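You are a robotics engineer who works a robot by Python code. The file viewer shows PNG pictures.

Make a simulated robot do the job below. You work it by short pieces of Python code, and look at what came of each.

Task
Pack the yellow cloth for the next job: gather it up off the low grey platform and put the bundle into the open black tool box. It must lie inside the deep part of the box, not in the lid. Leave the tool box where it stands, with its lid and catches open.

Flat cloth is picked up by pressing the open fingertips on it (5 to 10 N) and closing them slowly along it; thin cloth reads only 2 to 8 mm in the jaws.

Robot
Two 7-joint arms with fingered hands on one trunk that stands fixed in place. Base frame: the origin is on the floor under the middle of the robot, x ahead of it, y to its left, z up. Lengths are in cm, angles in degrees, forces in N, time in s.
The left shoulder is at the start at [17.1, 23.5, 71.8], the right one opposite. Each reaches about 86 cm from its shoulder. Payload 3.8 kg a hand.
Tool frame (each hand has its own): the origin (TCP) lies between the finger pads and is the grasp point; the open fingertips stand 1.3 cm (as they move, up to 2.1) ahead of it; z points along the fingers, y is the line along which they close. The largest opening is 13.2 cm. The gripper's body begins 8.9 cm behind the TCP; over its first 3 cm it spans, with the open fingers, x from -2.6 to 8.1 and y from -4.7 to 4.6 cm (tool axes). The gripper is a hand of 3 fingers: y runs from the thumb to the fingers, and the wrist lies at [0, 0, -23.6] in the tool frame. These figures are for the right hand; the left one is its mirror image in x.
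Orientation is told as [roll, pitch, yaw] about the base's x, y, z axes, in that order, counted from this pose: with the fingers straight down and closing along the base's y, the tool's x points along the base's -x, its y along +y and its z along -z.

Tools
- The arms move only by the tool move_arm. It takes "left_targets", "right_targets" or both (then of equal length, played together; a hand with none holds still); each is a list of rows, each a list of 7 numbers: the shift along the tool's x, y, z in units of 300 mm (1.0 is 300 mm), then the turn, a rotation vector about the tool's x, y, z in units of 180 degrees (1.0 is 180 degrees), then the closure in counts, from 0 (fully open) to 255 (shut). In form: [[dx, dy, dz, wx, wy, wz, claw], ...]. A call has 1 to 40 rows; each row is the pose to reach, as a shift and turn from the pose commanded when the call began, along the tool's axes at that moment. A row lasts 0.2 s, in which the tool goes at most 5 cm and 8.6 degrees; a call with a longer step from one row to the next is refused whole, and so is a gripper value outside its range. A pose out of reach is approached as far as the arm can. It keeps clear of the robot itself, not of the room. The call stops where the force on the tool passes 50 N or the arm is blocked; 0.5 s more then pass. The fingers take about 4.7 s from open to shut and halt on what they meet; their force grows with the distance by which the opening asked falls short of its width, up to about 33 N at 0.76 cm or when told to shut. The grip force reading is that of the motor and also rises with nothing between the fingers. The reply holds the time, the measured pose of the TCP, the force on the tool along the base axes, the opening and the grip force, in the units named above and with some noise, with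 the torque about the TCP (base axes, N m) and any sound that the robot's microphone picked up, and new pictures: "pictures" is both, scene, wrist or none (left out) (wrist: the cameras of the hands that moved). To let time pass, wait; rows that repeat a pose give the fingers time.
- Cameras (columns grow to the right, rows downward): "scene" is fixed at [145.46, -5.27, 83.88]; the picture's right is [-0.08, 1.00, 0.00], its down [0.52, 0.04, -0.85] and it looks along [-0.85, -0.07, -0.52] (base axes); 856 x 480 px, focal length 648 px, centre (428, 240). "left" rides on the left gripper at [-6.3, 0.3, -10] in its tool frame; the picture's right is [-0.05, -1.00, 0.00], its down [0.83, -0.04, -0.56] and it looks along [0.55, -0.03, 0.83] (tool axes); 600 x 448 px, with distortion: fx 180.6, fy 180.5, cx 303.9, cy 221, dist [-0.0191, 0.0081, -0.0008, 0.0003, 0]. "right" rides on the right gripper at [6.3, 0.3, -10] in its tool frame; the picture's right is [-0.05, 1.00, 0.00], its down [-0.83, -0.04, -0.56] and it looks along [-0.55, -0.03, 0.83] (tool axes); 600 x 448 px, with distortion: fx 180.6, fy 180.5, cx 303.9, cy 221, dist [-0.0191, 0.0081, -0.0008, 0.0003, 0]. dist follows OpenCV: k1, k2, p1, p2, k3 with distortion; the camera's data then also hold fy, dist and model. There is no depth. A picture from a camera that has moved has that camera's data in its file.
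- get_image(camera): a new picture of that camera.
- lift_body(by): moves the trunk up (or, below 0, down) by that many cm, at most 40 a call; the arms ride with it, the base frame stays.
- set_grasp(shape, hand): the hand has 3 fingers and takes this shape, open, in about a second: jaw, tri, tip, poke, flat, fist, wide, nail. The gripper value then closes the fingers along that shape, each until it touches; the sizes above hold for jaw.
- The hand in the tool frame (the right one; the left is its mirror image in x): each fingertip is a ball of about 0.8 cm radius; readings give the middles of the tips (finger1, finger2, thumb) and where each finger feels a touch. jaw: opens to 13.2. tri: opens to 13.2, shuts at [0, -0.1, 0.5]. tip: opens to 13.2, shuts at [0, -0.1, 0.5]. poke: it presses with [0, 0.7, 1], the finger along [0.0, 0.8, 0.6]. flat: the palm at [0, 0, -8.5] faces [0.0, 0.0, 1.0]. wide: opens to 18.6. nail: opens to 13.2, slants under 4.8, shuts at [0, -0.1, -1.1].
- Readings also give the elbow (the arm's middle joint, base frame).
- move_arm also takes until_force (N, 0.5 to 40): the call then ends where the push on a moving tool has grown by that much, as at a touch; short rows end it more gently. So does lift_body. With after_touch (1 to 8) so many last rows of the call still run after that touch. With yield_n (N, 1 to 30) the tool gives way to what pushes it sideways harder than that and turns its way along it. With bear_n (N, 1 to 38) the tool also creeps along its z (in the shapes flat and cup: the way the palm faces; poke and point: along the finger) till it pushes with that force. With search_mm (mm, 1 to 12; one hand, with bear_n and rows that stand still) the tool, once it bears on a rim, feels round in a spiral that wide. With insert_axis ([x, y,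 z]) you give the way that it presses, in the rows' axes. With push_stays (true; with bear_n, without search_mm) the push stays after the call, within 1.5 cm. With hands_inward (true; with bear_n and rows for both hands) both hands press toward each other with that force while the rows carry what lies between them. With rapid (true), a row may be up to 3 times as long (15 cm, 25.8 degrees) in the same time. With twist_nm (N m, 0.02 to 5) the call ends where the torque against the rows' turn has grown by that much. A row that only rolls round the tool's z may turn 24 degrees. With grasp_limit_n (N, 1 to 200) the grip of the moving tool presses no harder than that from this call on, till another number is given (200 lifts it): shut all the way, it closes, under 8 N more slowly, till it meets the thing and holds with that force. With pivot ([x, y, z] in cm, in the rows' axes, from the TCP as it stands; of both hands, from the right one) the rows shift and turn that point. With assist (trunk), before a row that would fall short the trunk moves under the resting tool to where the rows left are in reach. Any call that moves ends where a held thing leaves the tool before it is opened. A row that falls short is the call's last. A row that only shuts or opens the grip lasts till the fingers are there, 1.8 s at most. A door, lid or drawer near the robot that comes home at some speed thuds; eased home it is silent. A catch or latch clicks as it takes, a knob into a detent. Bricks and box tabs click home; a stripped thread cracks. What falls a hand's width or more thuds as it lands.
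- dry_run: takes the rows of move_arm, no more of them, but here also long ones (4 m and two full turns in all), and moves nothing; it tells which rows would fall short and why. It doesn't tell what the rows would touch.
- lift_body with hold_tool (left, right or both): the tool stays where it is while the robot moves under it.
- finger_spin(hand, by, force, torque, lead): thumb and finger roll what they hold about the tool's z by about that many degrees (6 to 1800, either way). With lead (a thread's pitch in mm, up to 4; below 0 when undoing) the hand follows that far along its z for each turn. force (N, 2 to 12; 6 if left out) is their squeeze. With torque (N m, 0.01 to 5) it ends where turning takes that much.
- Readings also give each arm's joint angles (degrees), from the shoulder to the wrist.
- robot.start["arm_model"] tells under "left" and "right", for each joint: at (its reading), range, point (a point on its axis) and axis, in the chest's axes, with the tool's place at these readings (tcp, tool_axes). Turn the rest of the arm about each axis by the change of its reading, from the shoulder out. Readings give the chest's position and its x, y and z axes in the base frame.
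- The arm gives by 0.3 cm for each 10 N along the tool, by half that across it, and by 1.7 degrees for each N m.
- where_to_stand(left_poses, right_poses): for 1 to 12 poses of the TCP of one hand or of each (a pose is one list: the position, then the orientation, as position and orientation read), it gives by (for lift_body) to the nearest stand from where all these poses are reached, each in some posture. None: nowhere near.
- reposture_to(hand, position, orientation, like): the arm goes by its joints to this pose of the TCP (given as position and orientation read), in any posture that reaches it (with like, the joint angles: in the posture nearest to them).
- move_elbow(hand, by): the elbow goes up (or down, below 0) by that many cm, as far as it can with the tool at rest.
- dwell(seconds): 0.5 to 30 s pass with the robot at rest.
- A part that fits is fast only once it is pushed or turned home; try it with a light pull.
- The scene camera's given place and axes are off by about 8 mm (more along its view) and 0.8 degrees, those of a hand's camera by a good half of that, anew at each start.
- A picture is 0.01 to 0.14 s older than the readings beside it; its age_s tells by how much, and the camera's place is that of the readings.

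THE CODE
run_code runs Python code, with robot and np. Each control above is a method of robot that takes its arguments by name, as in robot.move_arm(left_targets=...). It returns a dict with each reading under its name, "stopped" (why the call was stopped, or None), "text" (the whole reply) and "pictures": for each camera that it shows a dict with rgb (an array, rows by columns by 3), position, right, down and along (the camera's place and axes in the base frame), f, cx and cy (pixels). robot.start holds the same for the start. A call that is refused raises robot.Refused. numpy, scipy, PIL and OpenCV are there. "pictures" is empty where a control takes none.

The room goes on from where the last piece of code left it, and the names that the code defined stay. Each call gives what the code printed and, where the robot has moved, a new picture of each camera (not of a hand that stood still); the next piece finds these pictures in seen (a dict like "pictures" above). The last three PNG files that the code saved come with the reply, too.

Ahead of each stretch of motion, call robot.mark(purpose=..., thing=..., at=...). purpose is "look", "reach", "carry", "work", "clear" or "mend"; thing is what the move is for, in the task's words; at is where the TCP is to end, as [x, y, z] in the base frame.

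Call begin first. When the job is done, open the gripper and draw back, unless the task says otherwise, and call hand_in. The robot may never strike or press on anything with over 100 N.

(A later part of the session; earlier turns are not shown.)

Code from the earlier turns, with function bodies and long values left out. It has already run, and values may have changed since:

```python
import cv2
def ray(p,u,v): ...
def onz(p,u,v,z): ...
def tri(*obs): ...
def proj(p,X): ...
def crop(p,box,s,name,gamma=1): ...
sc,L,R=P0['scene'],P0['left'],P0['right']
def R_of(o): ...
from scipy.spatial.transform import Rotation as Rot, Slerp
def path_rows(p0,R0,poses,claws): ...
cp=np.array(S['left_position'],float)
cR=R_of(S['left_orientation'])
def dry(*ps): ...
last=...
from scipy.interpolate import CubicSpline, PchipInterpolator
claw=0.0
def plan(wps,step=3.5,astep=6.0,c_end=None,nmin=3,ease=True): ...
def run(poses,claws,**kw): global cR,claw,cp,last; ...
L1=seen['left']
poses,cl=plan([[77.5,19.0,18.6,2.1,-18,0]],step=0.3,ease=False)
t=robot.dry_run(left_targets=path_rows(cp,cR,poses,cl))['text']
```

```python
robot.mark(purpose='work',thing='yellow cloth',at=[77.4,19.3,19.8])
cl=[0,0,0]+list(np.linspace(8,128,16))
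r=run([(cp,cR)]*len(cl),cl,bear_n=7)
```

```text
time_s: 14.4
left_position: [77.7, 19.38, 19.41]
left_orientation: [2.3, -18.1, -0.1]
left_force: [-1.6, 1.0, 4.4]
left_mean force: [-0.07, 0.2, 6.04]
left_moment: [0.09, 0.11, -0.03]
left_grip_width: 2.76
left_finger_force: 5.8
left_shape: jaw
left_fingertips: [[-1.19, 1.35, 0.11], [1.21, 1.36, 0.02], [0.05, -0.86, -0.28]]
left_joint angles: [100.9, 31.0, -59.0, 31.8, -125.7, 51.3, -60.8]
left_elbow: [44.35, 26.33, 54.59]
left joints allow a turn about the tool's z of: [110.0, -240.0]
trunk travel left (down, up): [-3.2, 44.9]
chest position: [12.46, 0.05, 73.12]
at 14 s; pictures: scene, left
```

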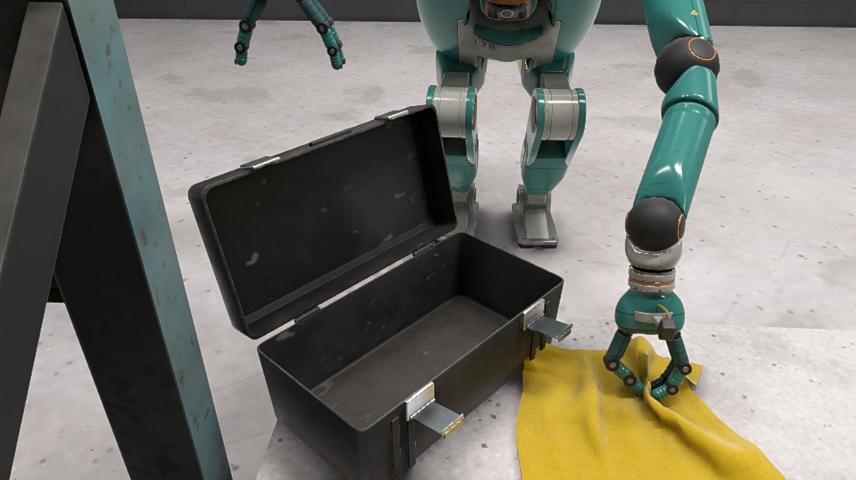

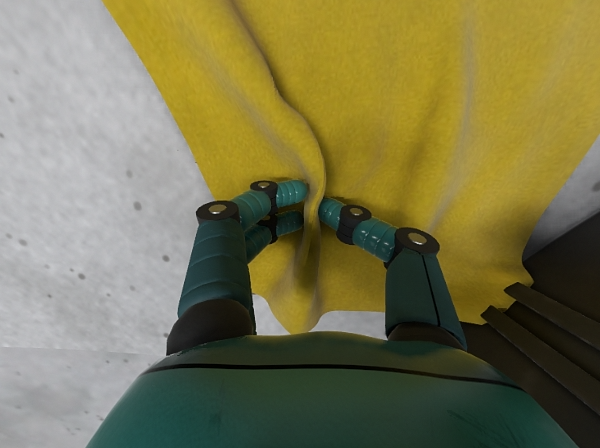

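```python
robot.mark(purpose='work',thing='yellow cloth',at=[77.7,19.4,19.5])
cl=list(np.linspace(145,255,7))
r=run([(cp,cR)]*len(cl),cl,bear_n=6,pictures='both')
crop(r['pictures']['scene'],(480,280,780,480),4,'a.png',0.8)
crop(r['pictures']['left'],(180,100,600,400),3,'b.png',0.7)
```

```text
time_s: 19.4
left_position: [77.64, 19.2, 19.64]
left_orientation: [2.2, -18.1, 0.0]
left_force: [-0.5, 1.1, 7.6]
left_mean force: [-0.64, 0.38, 5.8]
left_moment: [0.1, 0.07, -0.02]
left_grip_width: 1.27
left_finger_force: 33.3
left_shape: jaw
left_fingertips: [[-1.2, 0.88, 0.25], [1.26, 0.93, 0.19], [-0.08, -0.67, -0.04]]
left_joint angles: [100.9, 31.4, -59.1, 32.6, -125.7, 51.6, -60.4]
left_elbow: [44.36, 26.38, 54.71]
left joints allow a turn about the tool's z of: [110.0, -240.0]
trunk travel left (down, up): [-3.2, 44.9]
chest position: [12.45, 0.04, 73.12]
at 19 s; pictures: scene, left, a.png, b.png
```

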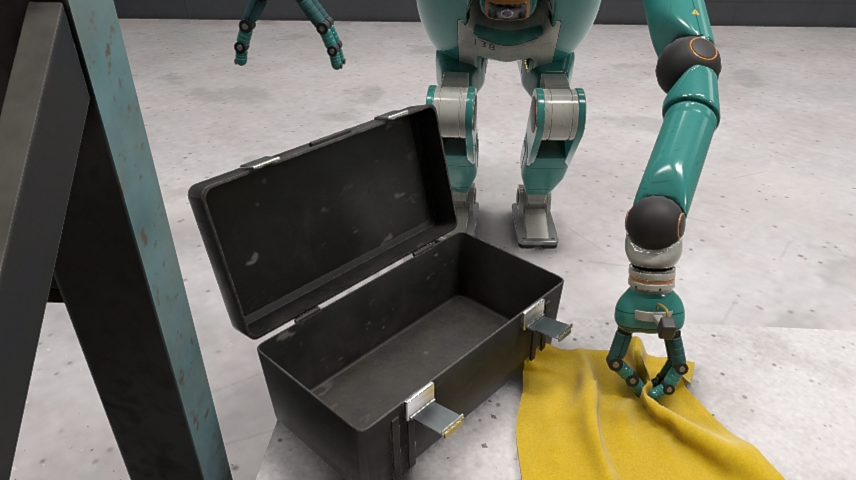

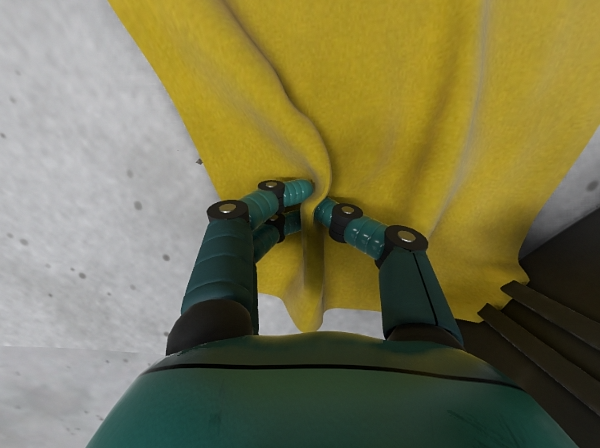

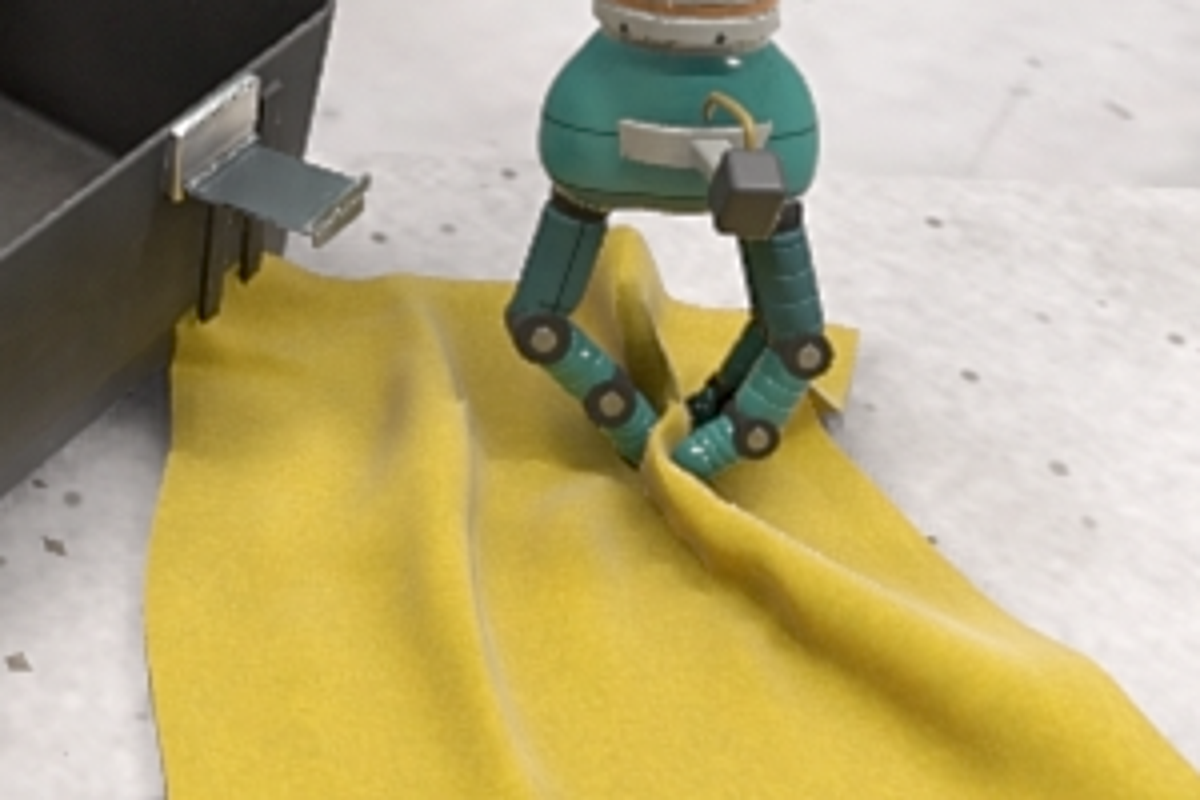

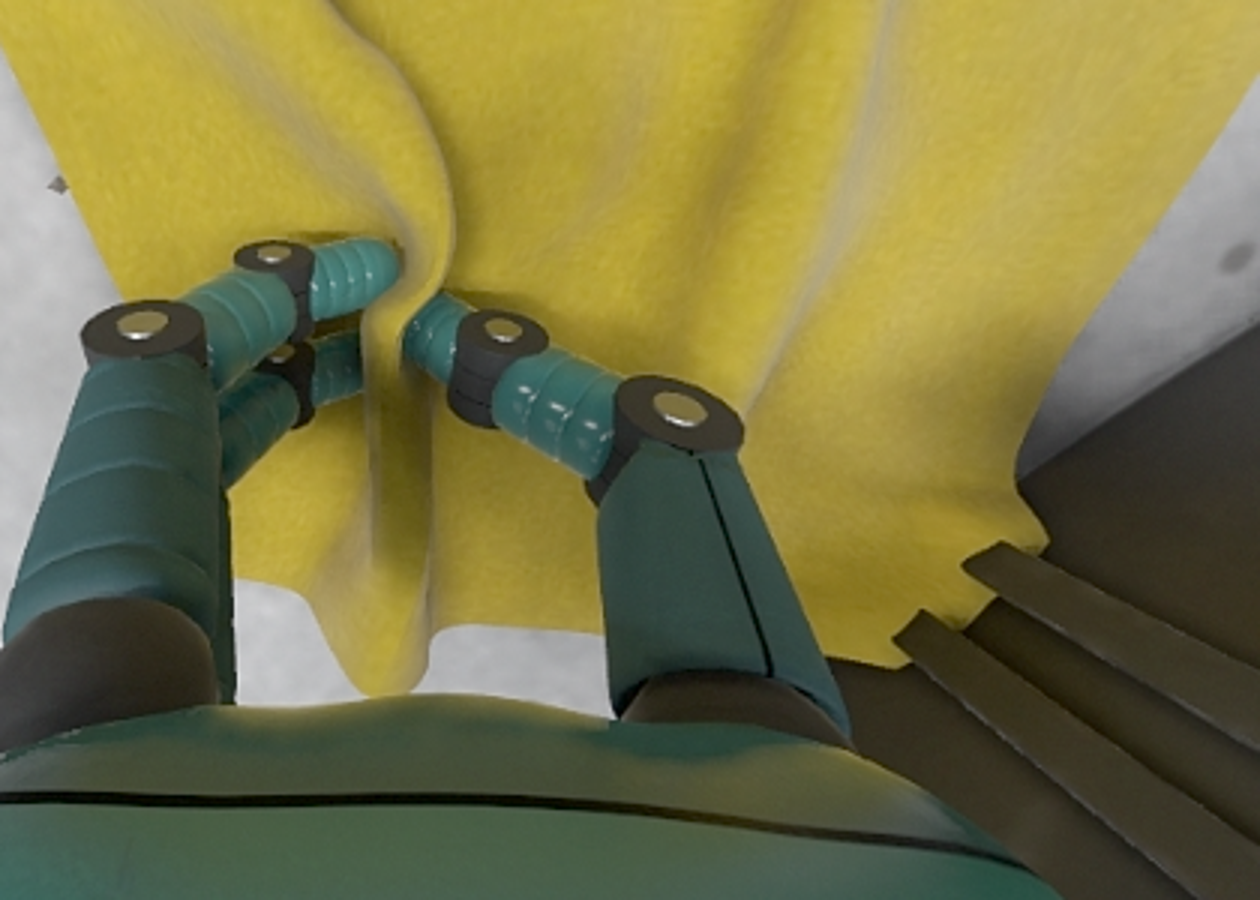

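```python
robot.mark(purpose='carry',thing='yellow cloth',at=[79,21.5,30])
r=run(*plan([[77.8,19.4,22,2,-18,0]],step=0.7,ease=False))
r=run(*plan([[79,21.5,30,2,-18,0]],step=0.5,ease=False),until_force=4,pictures='both')
crop(r['pictures']['scene'],(480,260,780,480),4,'a.png',0.8)
```

```text
time_s: 20.7
left_position: [77.66, 19.66, 21.74]
left_orientation: [2.1, -17.9, 0.0]
left_force: [0.2, 0.5, -0.8]
left_moment: [0.02, 0.0, -0.03]
left_grip_width: 1.02
left_finger_force: 32.6
left_shape: jaw
left_fingertips: [[-1.2, 0.88, 0.25], [1.26, 0.84, 0.34], [0.0, -0.61, 0.1]]
left_joint angles: [100.8, 35.5, -59.3, 40.6, -126.3, 55.3, -57.1]
left_elbow: [44.66, 28.82, 55.29]
left joints allow a turn about the tool's z of: [120.0, -240.0]
trunk travel left (down, up): [-3.2, 44.9]
chest position: [12.48, 0.05, 73.12]
time_s: 24.7
left_position: [78.92, 21.59, 29.72]
left_orientation: [2.1, -17.9, 0.0]
left_force: [-0.7, -1.7, -1.8]
left_moment: [-0.02, 0.05, 0.02]
left_grip_width: 1.01
left_finger_force: 33.4
left_shape: jaw
left_fingertips: [[-1.2, 0.88, 0.25], [1.26, 0.84, 0.34], [0.0, -0.61, 0.1]]
left_joint angles: [103.9, 44.8, -57.8, 53.7, -123.6, 64.8, -55.3]
left_elbow: [45.12, 33.16, 59.17]
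left joints allow a turn about the tool's z of: [120.0, -240.0]
trunk travel left (down, up): [-3.2, 44.9]
chest position: [12.49, 0.05, 73.12]
at 25 s; pictures: scene, left, a.png
```

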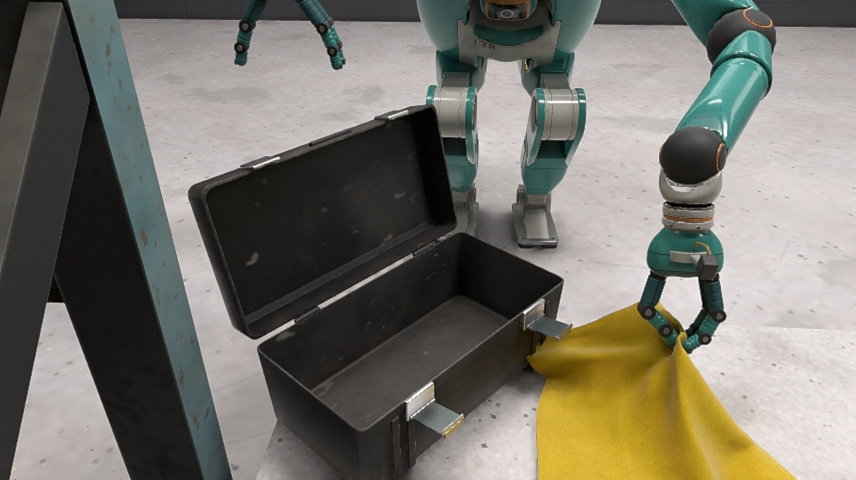

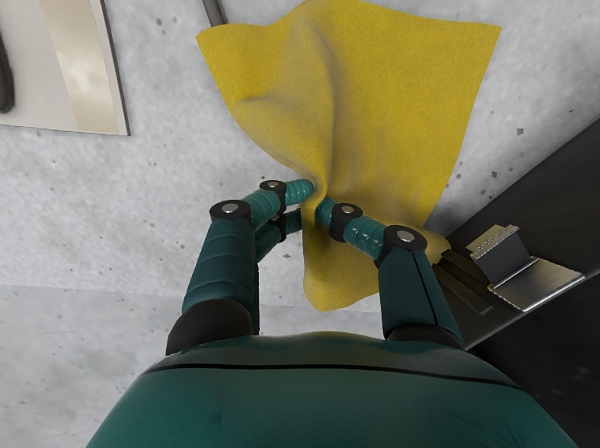

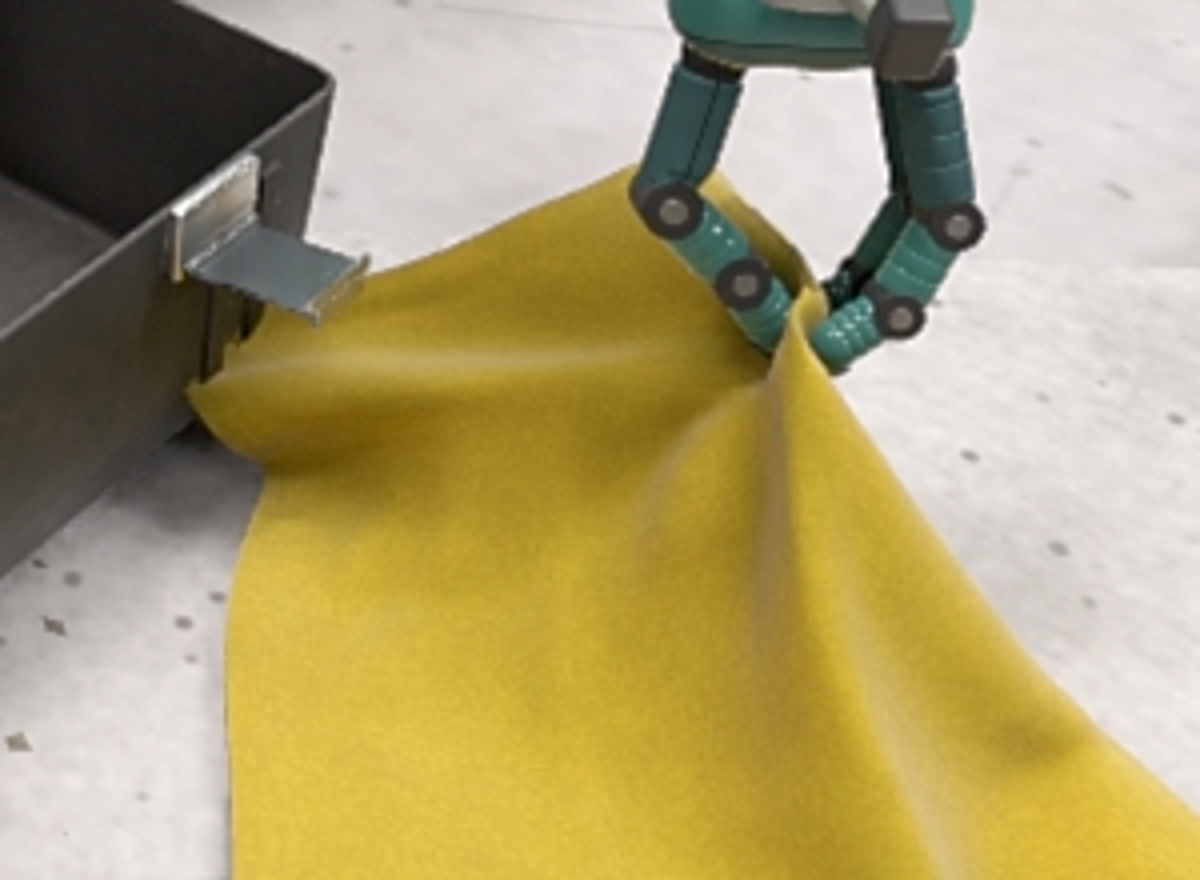

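```python
def boxshift(p):
    g0=cv2.cvtColor(sc['rgb'],cv2.COLOR_RGB2GRAY); g1=cv2.cvtColor(p['rgb'],cv2.COLOR_RGB2GRAY)
    pts=np.array([[[562,279]],[[258,347]],[[192,190]],[[433,107]],[[420,400]],[[452,424]],[[534,312]]],np.float32)
    q,st,e=cv2.calcOpticalFlowPyrLK(g0,g1,pts,None,winSize=(21,21),maxLevel=2)
    return (q-pts)[:,0].round(1).tolist()
print(np.round(boxshift(seen['scene']),1).tolist())
robot.mark(purpose='carry',thing='yellow cloth',at=[80.3,24,31.3])
r=run(*plan([[80.3,24,31.3,2,-18,0]],step=0.4,ease=False),until_force=4,pictures='both')
print(np.round(boxshift(r['pictures']['scene']),1).tolist())
crop(r['pictures']['scene'],(480,260,780,480),4,'a.png',0.8)
```

```text
[[0.3, 0.3], [0.0, 0.0], [0.2, -0.1], [0.2, -0.0], [-0.5, 0.5], [-0.5, 0.5], [0.2, 0.1]]
time_s: 27.2
left_position: [80.04, 24.07, 30.85]
left_orientation: [2.0, -17.9, 0.0]
left_force: [-1.8, -2.4, -0.8]
left_moment: [-0.01, 0.04, 0.02]
left_grip_width: 0.99
left_finger_force: 33.2
left_shape: jaw
left_fingertips: [[-1.2, 0.88, 0.25], [1.26, 0.84, 0.34], [0.0, -0.61, 0.1]]
left_joint angles: [105.1, 46.0, -56.8, 50.1, -120.9, 64.6, -60.5]
left_elbow: [45.57, 33.72, 59.82]
left joints allow a turn about the tool's z of: [110.0, -250.0]
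trunk travel left (down, up): [-3.2, 44.9]
chest position: [12.49, 0.05, 73.12]
[[0.4, 0.3], [0.0, -0.0], [0.2, -0.1], [0.2, -0.0], [-0.6, 0.6], [-0.5, 0.6], [-0.1, 0.3]]
at 27 s; pictures: scene, left, a.png
```

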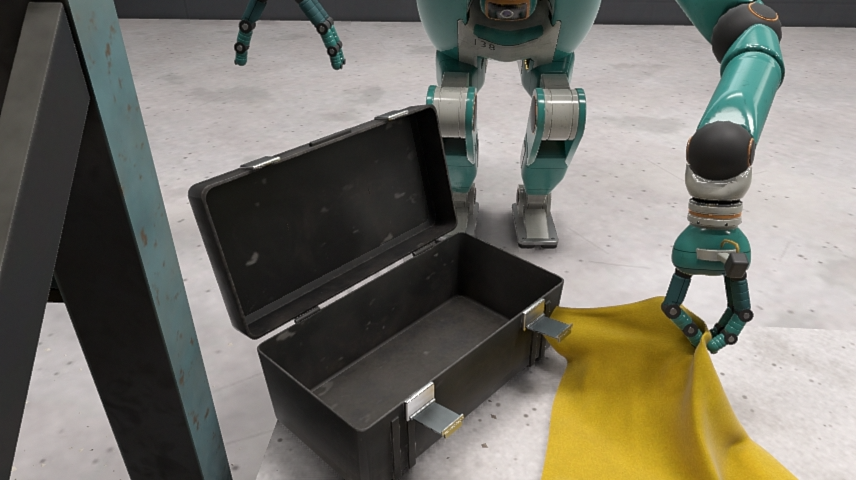

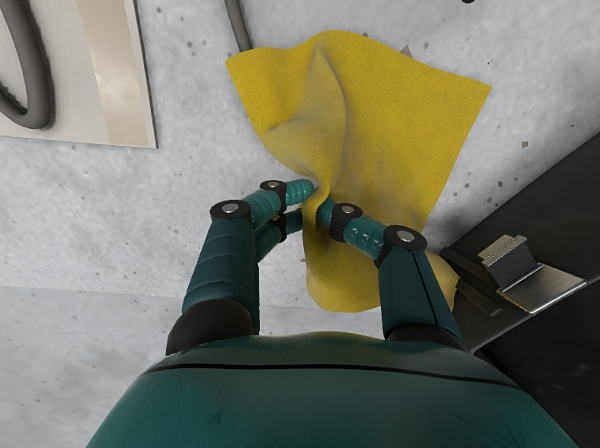

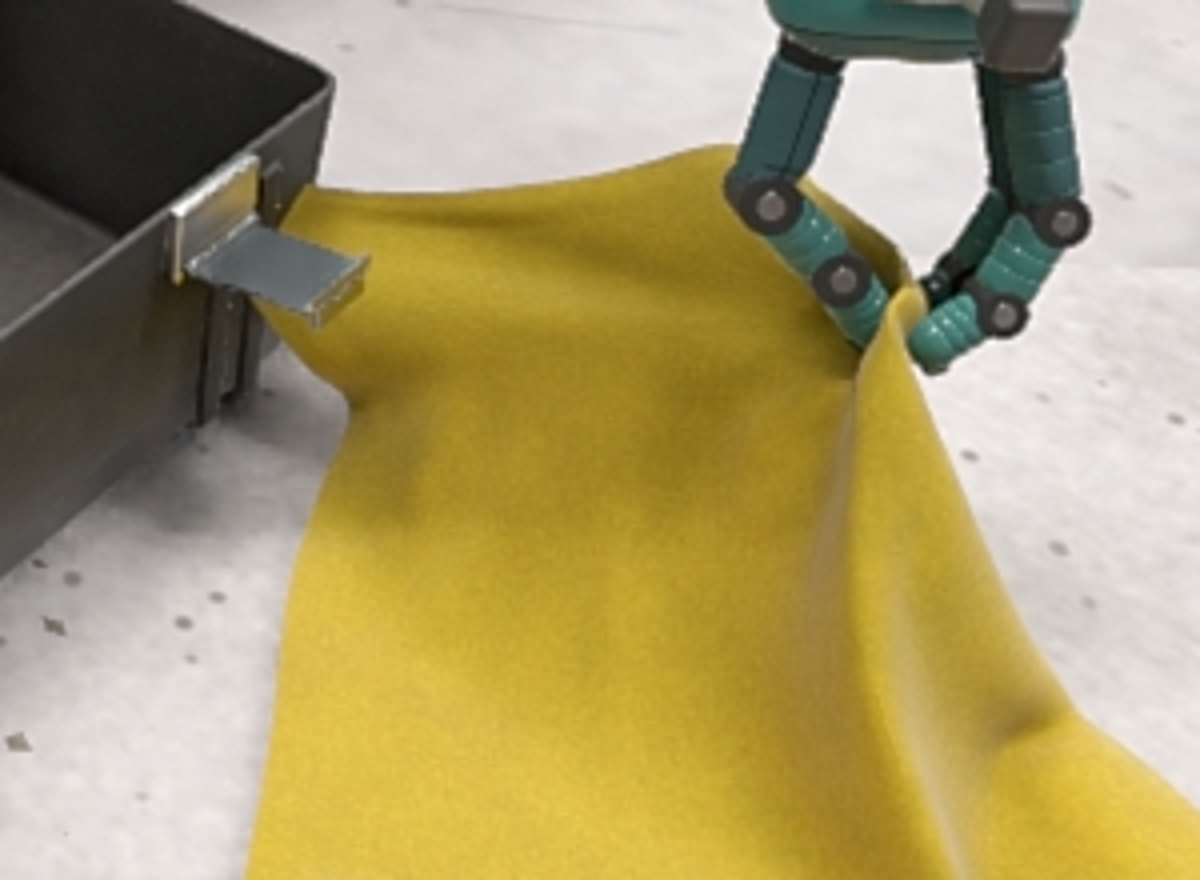

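```python
robot.mark(purpose='carry',thing='yellow cloth',at=[70.5,23.5,43])
poses,cl=plan([[74,25,35.5,2,-18,-2],[70.5,23.5,43,1,-20,-5]],step=0.6,ease=False)
print(robot.dry_run(left_targets=path_rows(cp,cR,poses,cl))['text'])
r=run(poses,cl,until_force=4,pictures='both')
print(np.round(boxshift(r['pictures']['scene']),1).tolist())
crop(r['pictures']['scene'],(480,200,780,480),4,'a.png',0.8)
```

```text
every row is in reach
left fingertips at the last pose, as now bent (base frame): [[71.7, 24.5, 42.8], [69.5, 24.6, 42.0], [70.4, 23.1, 42.5]]
time_s: 34.3
left_position: [70.32, 23.56, 42.7]
left_orientation: [0.9, -20.1, -5.1]
left_force: [1.0, -1.0, -1.7]
left_moment: [0.02, 0.0, 0.03]
left_grip_width: 0.98
left_finger_force: 32.9
left_shape: jaw
left_fingertips: [[-1.2, 0.88, 0.25], [1.26, 0.84, 0.34], [0.0, -0.61, 0.1]]
left_joint angles: [100.4, 68.7, -51.6, 96.5, -117.5, 78.2, -44.4]
left_elbow: [40.57, 44.56, 64.48]
left joints allow a turn about the tool's z of: [130.0, -250.0]
trunk travel left (down, up): [-3.2, 44.9]
chest position: [12.49, 0.05, 73.12]
[[12.3, 8.3], [0.0, 0.0], [0.3, -0.1], [0.3, -0.0], [-0.7, 0.8], [-0.6, 0.8], [0.1, 0.4]]
at 34 s; pictures: scene, left, a.png
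```

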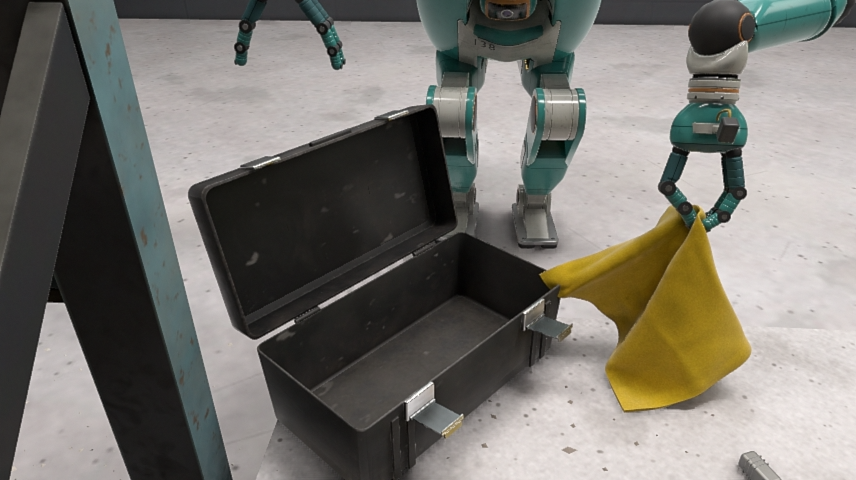

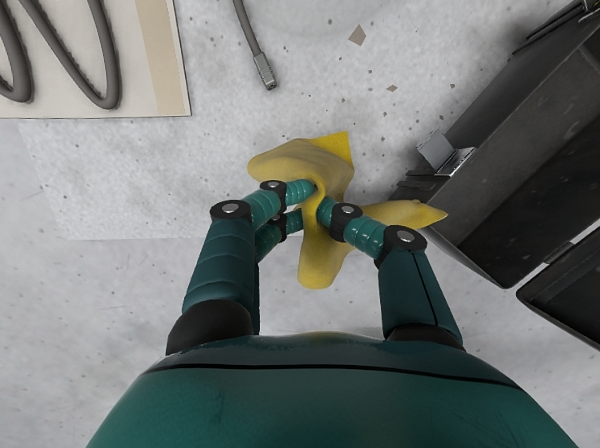

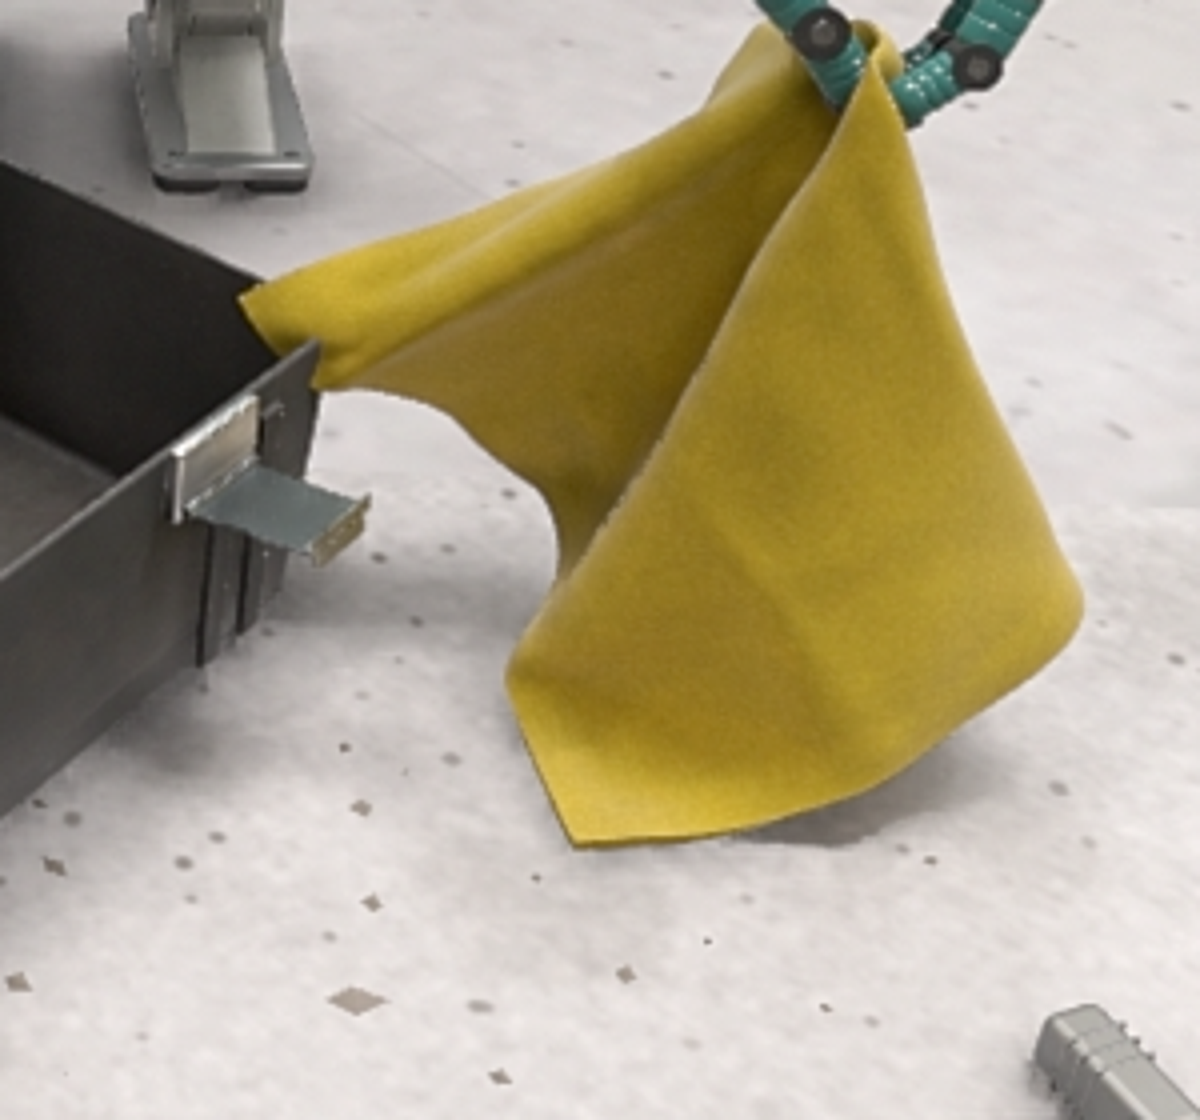

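```python
def ymask(p):
    h=cv2.cvtColor(p['rgb'],cv2.COLOR_RGB2HSV)
    return (h[...,0]>18)&(h[...,0]<34)&(h[...,1]>130)&(h[...,2]>45)
robot.mark(purpose='carry',thing='yellow cloth',at=[70,16,62])
r=run(*plan([[70,21.8,49,0.5,-22,-7]],step=0.6,ease=False),until_force=4,pictures='both')
m=ymask(r['pictures']['scene'])[268:295,540:566].sum(); print('yellow at corner',m)
if not r['stopped'] and m<5:
    poses,cl=plan([[69.7,20,56,0,-26,-11],[70,16,62,0,-30,-16]],step=2.5)
    print(robot.dry_run(left_targets=path_rows(cp,cR,poses,cl))['text'])
    r=run(poses,cl,pictures='both')
print(np.round(boxshift(r['pictures']['scene']),1).tolist())
```

```text
time_s: 37.5
left_position: [69.8, 21.88, 48.76]
left_orientation: [0.3, -21.8, -6.9]
left_force: [0.5, -0.3, -0.5]
left_moment: [0.02, 0.01, 0.01]
left_grip_width: 0.95
left_finger_force: 33.3
left_shape: jaw
left_fingertips: [[-1.2, 0.88, 0.25], [1.26, 0.84, 0.34], [0.0, -0.61, 0.1]]
left_joint angles: [104.9, 70.3, -48.9, 101.1, -114.2, 83.4, -43.9]
left_elbow: [41.15, 44.9, 66.88]
left joints allow a turn about the tool's z of: [130.0, -240.0]
trunk travel left (down, up): [-3.2, 44.9]
chest position: [12.49, 0.05, 73.12]
yellow at corner 0
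every row is in reach
left fingertips at the last pose, as now bent (base frame): [[71.3, 16.7, 62.0], [69.3, 17.2, 60.8], [69.8, 15.6, 61.6]]
time_s: 39.8
left_position: [69.72, 16.05, 61.54]
left_orientation: [-0.4, -30.1, -15.9]
left_force: [-0.4, 0.0, -0.3]
left_moment: [0.02, 0.03, 0.03]
left_grip_width: 0.94
left_finger_force: 33.0
left_shape: jaw
left_fingertips: [[-1.2, 0.88, 0.25], [1.26, 0.84, 0.34], [0.0, -0.61, 0.1]]
left_joint angles: [116.8, 68.4, -44.0, 105.0, -109.8, 90.2, -47.2]
left_elbow: [43.26, 42.89, 70.99]
left joints allow a turn about the tool's z of: [120.0, -230.0]
trunk travel left (down, up): [-3.2, 44.9]
chest position: [12.49, 0.05, 73.12]
[[0.6, 0.4], [0.0, 0.0], [0.3, -0.1], [0.3, -0.1], [-0.8, 0.8], [-0.6, 0.8], [0.3, 0.5]]
at 40 s; pictures: scene, left
```

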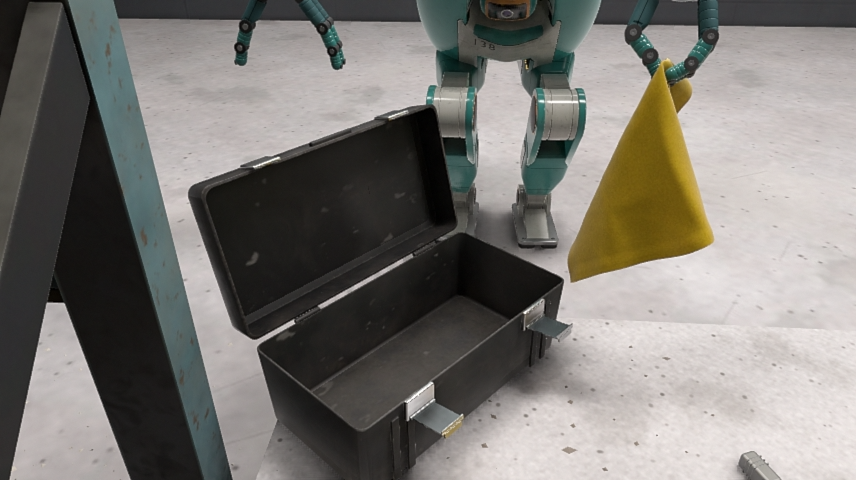

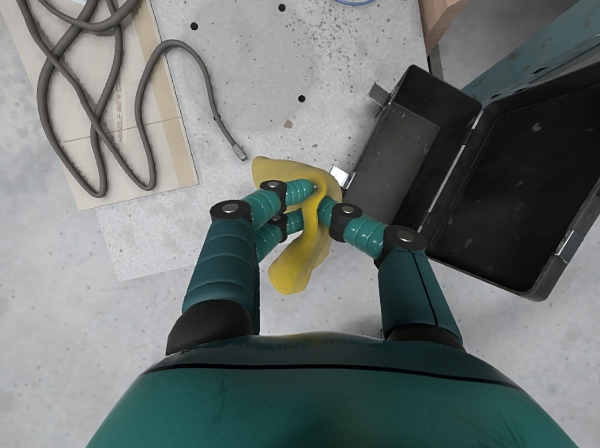

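```python
sc2,L2=seen['scene'],seen['left']
crop(sc2,(540,30,760,300),4,'a.png',0.8)
crop(L2,(220,120,400,310),6,'b.png',0.8)
crop(L2,(320,40,600,320),4,'c.png',0.6)
print('lobe +y',tri((sc2,713,241),(L2,253,158)))
print('far front corner',tri((sc2,361,431),(L2,413,65)))
print('far hinge corner',tri((sc2,258,347),(L2,481,103)))
print('near hinge corner',tri((sc2,459,233),(L2,416,252)))
for z in (30,31,32,33,34,35):
    X=onz(sc2,571,282,z);print(z,X.round(1),np.linalg.norm(X-last['left_position']).round(1),proj(L2,X).round(0))
```

```text
lobe +y (array([79.7, 21.9, 45. ]), [0.54, 0.54])
far front corner (array([ 96.9, -16.8,  30.1]), [0.64, 0.64])
far hinge corner (array([ 84.9, -31.4,  30.4]), [0.28, 0.28])
near hinge corner (array([54. , -8.1, 30.5]), [1.26, 1.26])
30 [67.4  9.4 30. ] 32.3 [[329. 214.]]
31 [68.9  9.2 31. ] 31.3 [[330. 208.]]
32 [70.3  8.9 32. ] 30.4 [[330. 202.]]
33 [71.8  8.6 33. ] 29.6 [[331. 195.]]
34 [73.2  8.3 34. ] 28.8 [[331. 188.]]
35 [74.7  8.1 35. ] 28.1 [[332. 180.]]
at 40 s; pictures: a.png, b.png, c.png
```

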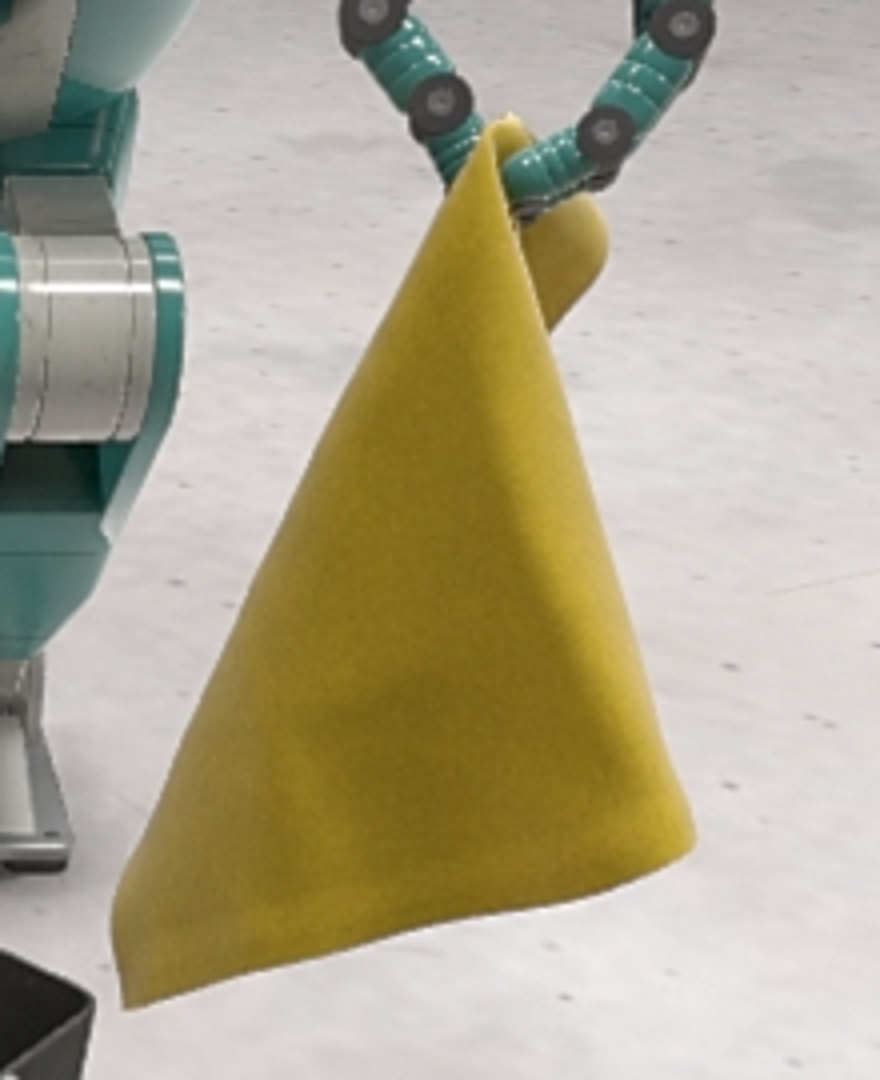

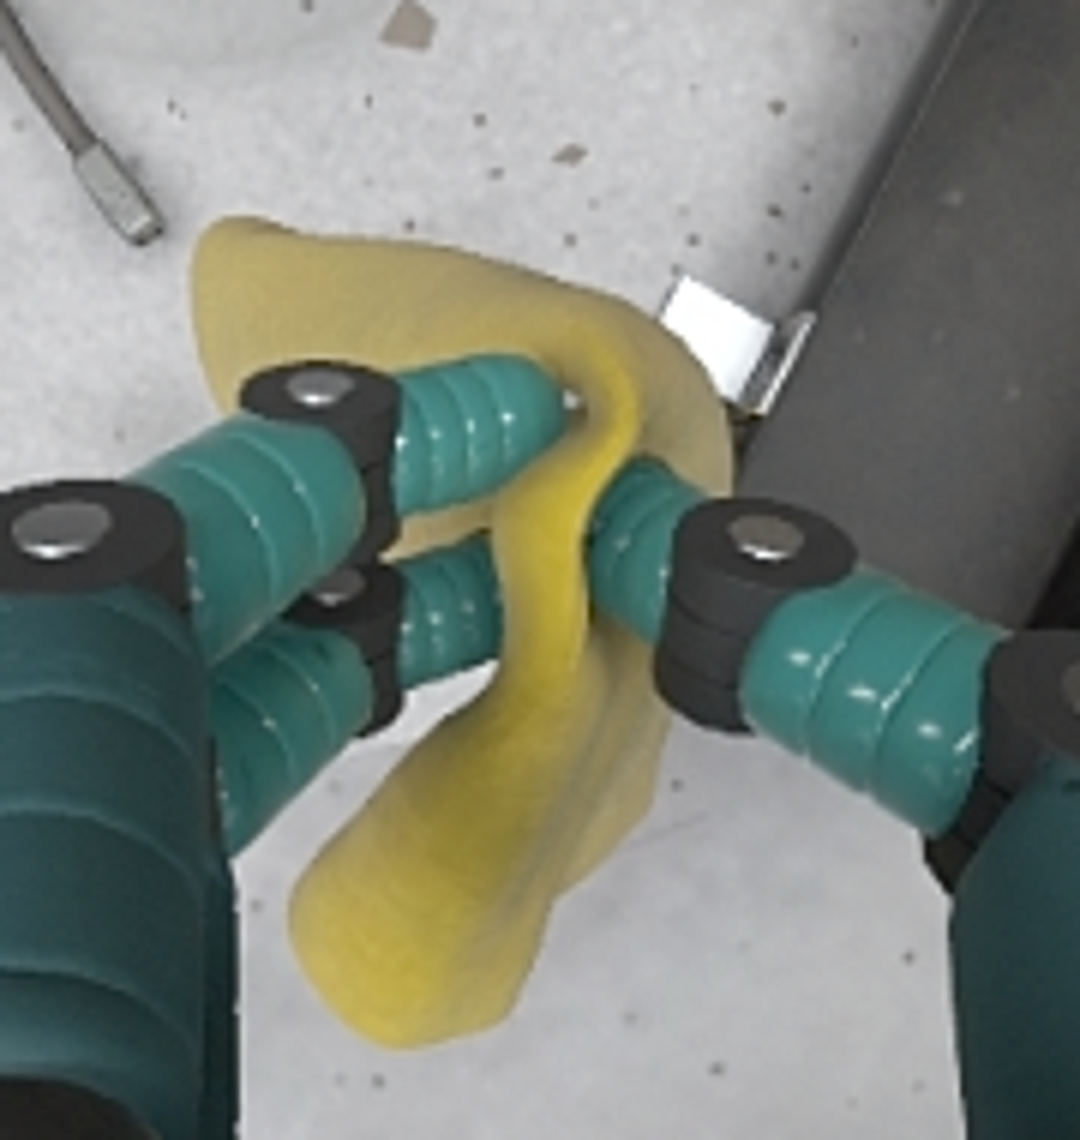

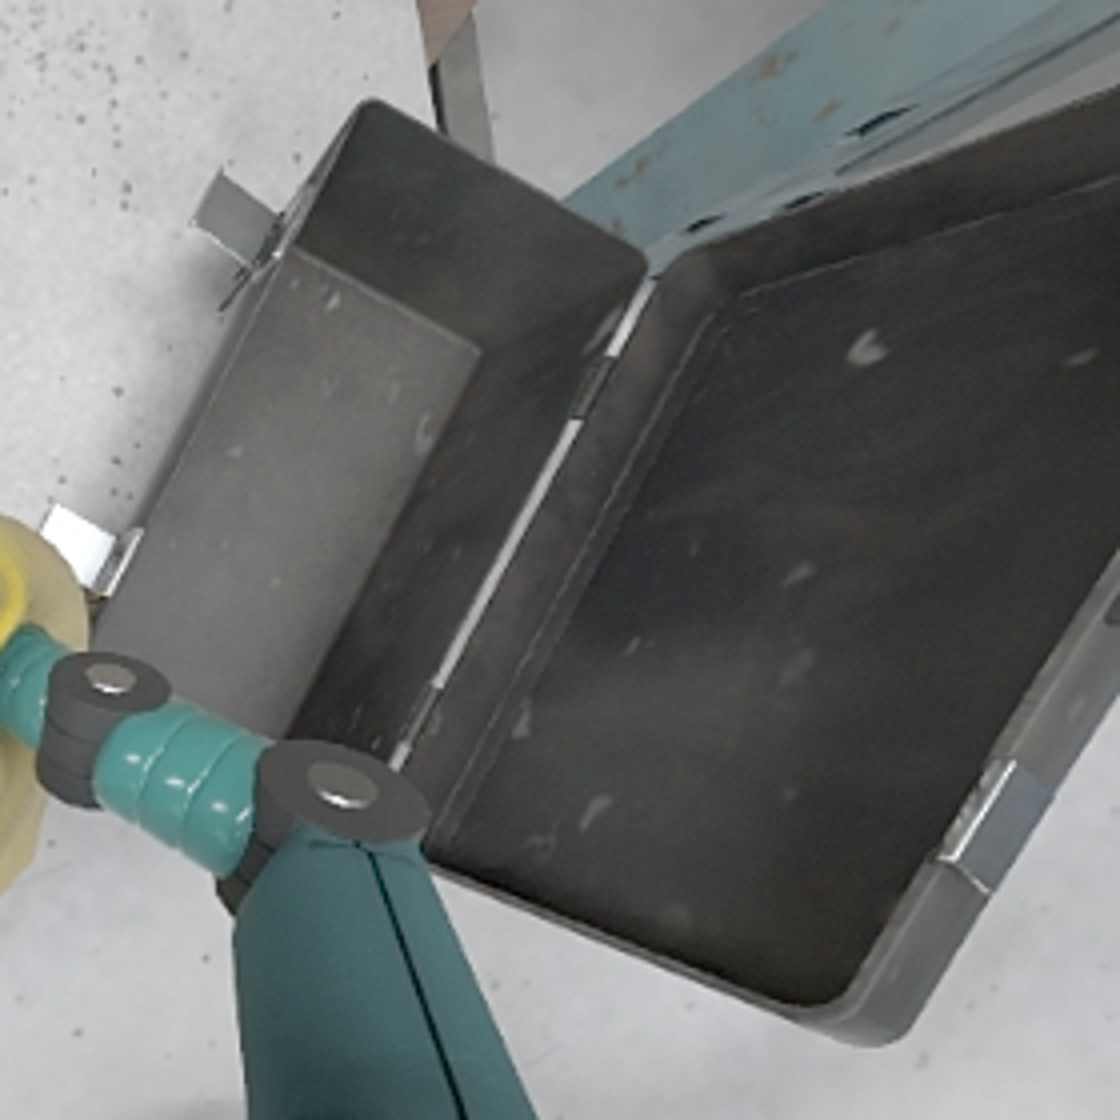

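```python
C=np.array([75.5,-11.7]); U=np.array([0.783,-0.622]); N=np.array([0.622,0.783])
def B(u,n,z,*o): return [*(C+u*U+n*N),z,*o]
wps=[[70.8,8,65,0,-31,-25],[73.5,-4,65,0,-32,-41],B(0,0.7,60,0,-33,-49),B(0.5,0.2,51,0,-33,-50)]
poses,cl=plan(wps,step=2.2,astep=4)
more=[B(-1,0.2,42,0,-33,-50),B(-4,0.2,33,0,-32,-47),B(-6,0.2,25,0,-31,-44)]
allp=poses+[(np.array(w[:3]),R_of(w[3:])) for w in more]
t=robot.dry_run(left_targets=path_rows(cp,cR,allp,[255]*len(allp)))['text'];print(len(poses),t)
if t.startswith('every'):
    robot.mark(purpose='carry',thing='yellow cloth into the tool box',at=[float(v) for v in B(-6,0.2,25)])
    r=run(poses,cl,pictures='both')
    print(np.round(boxshift(r['pictures']['scene']),1).tolist())
```

```text
21 every row is in reach
left fingertips at the last pose, as now bent (base frame): [[72.3, -7.9, 25.1], [70.7, -6.5, 23.8], [70.4, -8.2, 24.6]]
time_s: 46.1
left_position: [75.72, -11.71, 50.84]
left_orientation: [-0.1, -33.2, -49.7]
left_force: [0.1, 0.1, -1.0]
left_moment: [-0.02, 0.0, 0.03]
left_grip_width: 0.87
left_finger_force: 32.9
left_shape: jaw
left_fingertips: [[-1.16, 0.83, 0.23], [1.23, 0.71, 0.33], [0.0, -0.61, 0.1]]
left_joint angles: [123.1, 28.6, -56.6, 63.0, -114.4, 67.3, -82.0]
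left_elbow: [48.96, 21.8, 66.32]
left joints allow a turn about the tool's z of: [90.0, -280.0]
trunk travel left (down, up): [-3.2, 44.9]
chest position: [12.48, 0.05, 73.12]
[[0.4, 0.4], [0.0, 0.0], [0.3, -0.1], [15.0, -31.7], [-0.8, 0.9], [-0.4, 1.2], [0.3, 0.5]]
at 46 s; pictures: scene, left
```

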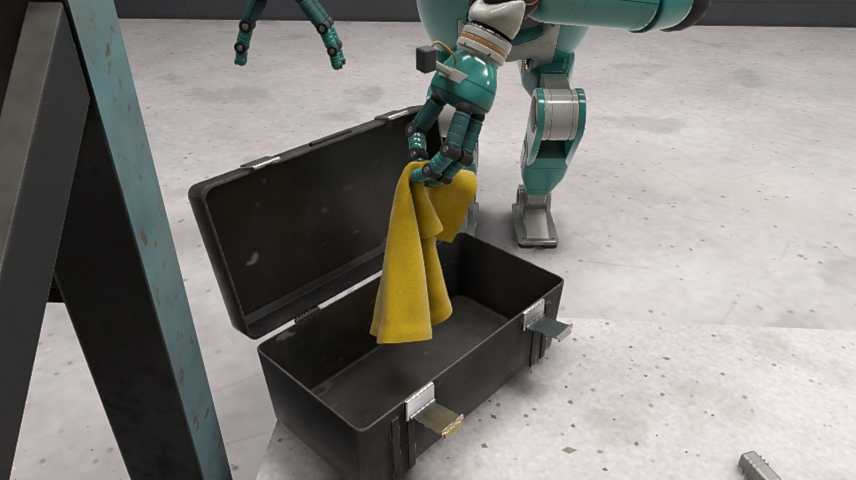

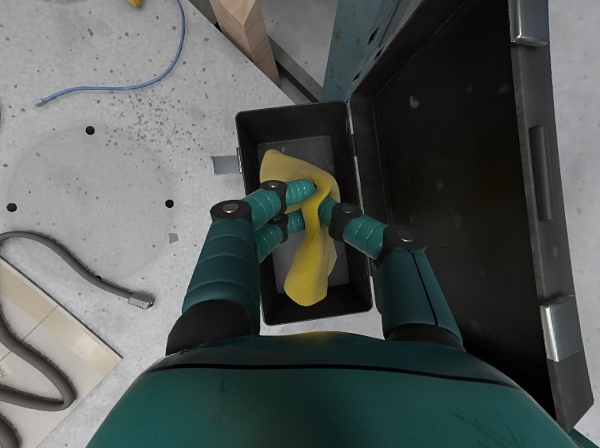

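```python
poses,cl=plan([B(-0.7,0,42,0,-33,-49),B(-3.5,0,33,0,-32,-46),B(-6,0,26,0,-31,-43)],step=1.5,astep=4)
t=robot.dry_run(left_targets=path_rows(cp,cR,poses,cl))['text'];print(len(poses),t)
if t.startswith('every'):
    robot.mark(purpose='carry',thing='yellow cloth into the tool box',at=[float(v) for v in B(-6,0,26)])
    r=run(poses,cl,pictures='both')
    print(np.round(boxshift(r['pictures']['scene']),1).tolist())
    crop(r['pictures']['scene'],(240,180,600,460),3,'a.png',0.7)
```

```text
21 every row is in reach
left fingertips at the last pose, as now bent (base frame): [[72.1, -8.1, 26.1], [70.5, -6.7, 24.8], [70.3, -8.3, 25.6]]
time_s: 53.1
left_position: [70.64, -7.81, 25.75]
left_orientation: [0.0, -31.3, -43.2]
left_force: [-0.1, -0.3, -0.6]
left_moment: [0.01, 0.0, -0.01]
left_grip_width: 0.86
left_finger_force: 32.8
left_shape: jaw
left_fingertips: [[-1.16, 0.83, 0.23], [1.23, 0.71, 0.33], [0.0, -0.61, 0.1]]
left_joint angles: [100.9, 25.7, -64.5, 61.0, -132.5, 47.8, -71.6]
left_elbow: [43.98, 23.42, 53.56]
left joints allow a turn about the tool's z of: [120.0, -270.0]
trunk travel left (down, up): [-3.2, 44.9]
chest position: [12.71, 0.12, 73.1]
[[0.5, 0.4], [0.0, 0.0], [0.3, -0.1], [0.3, -0.1], [-0.7, 0.8], [-0.6, 0.8], [0.2, 0.7]]
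at 53 s; pictures: scene, left, a.png
```

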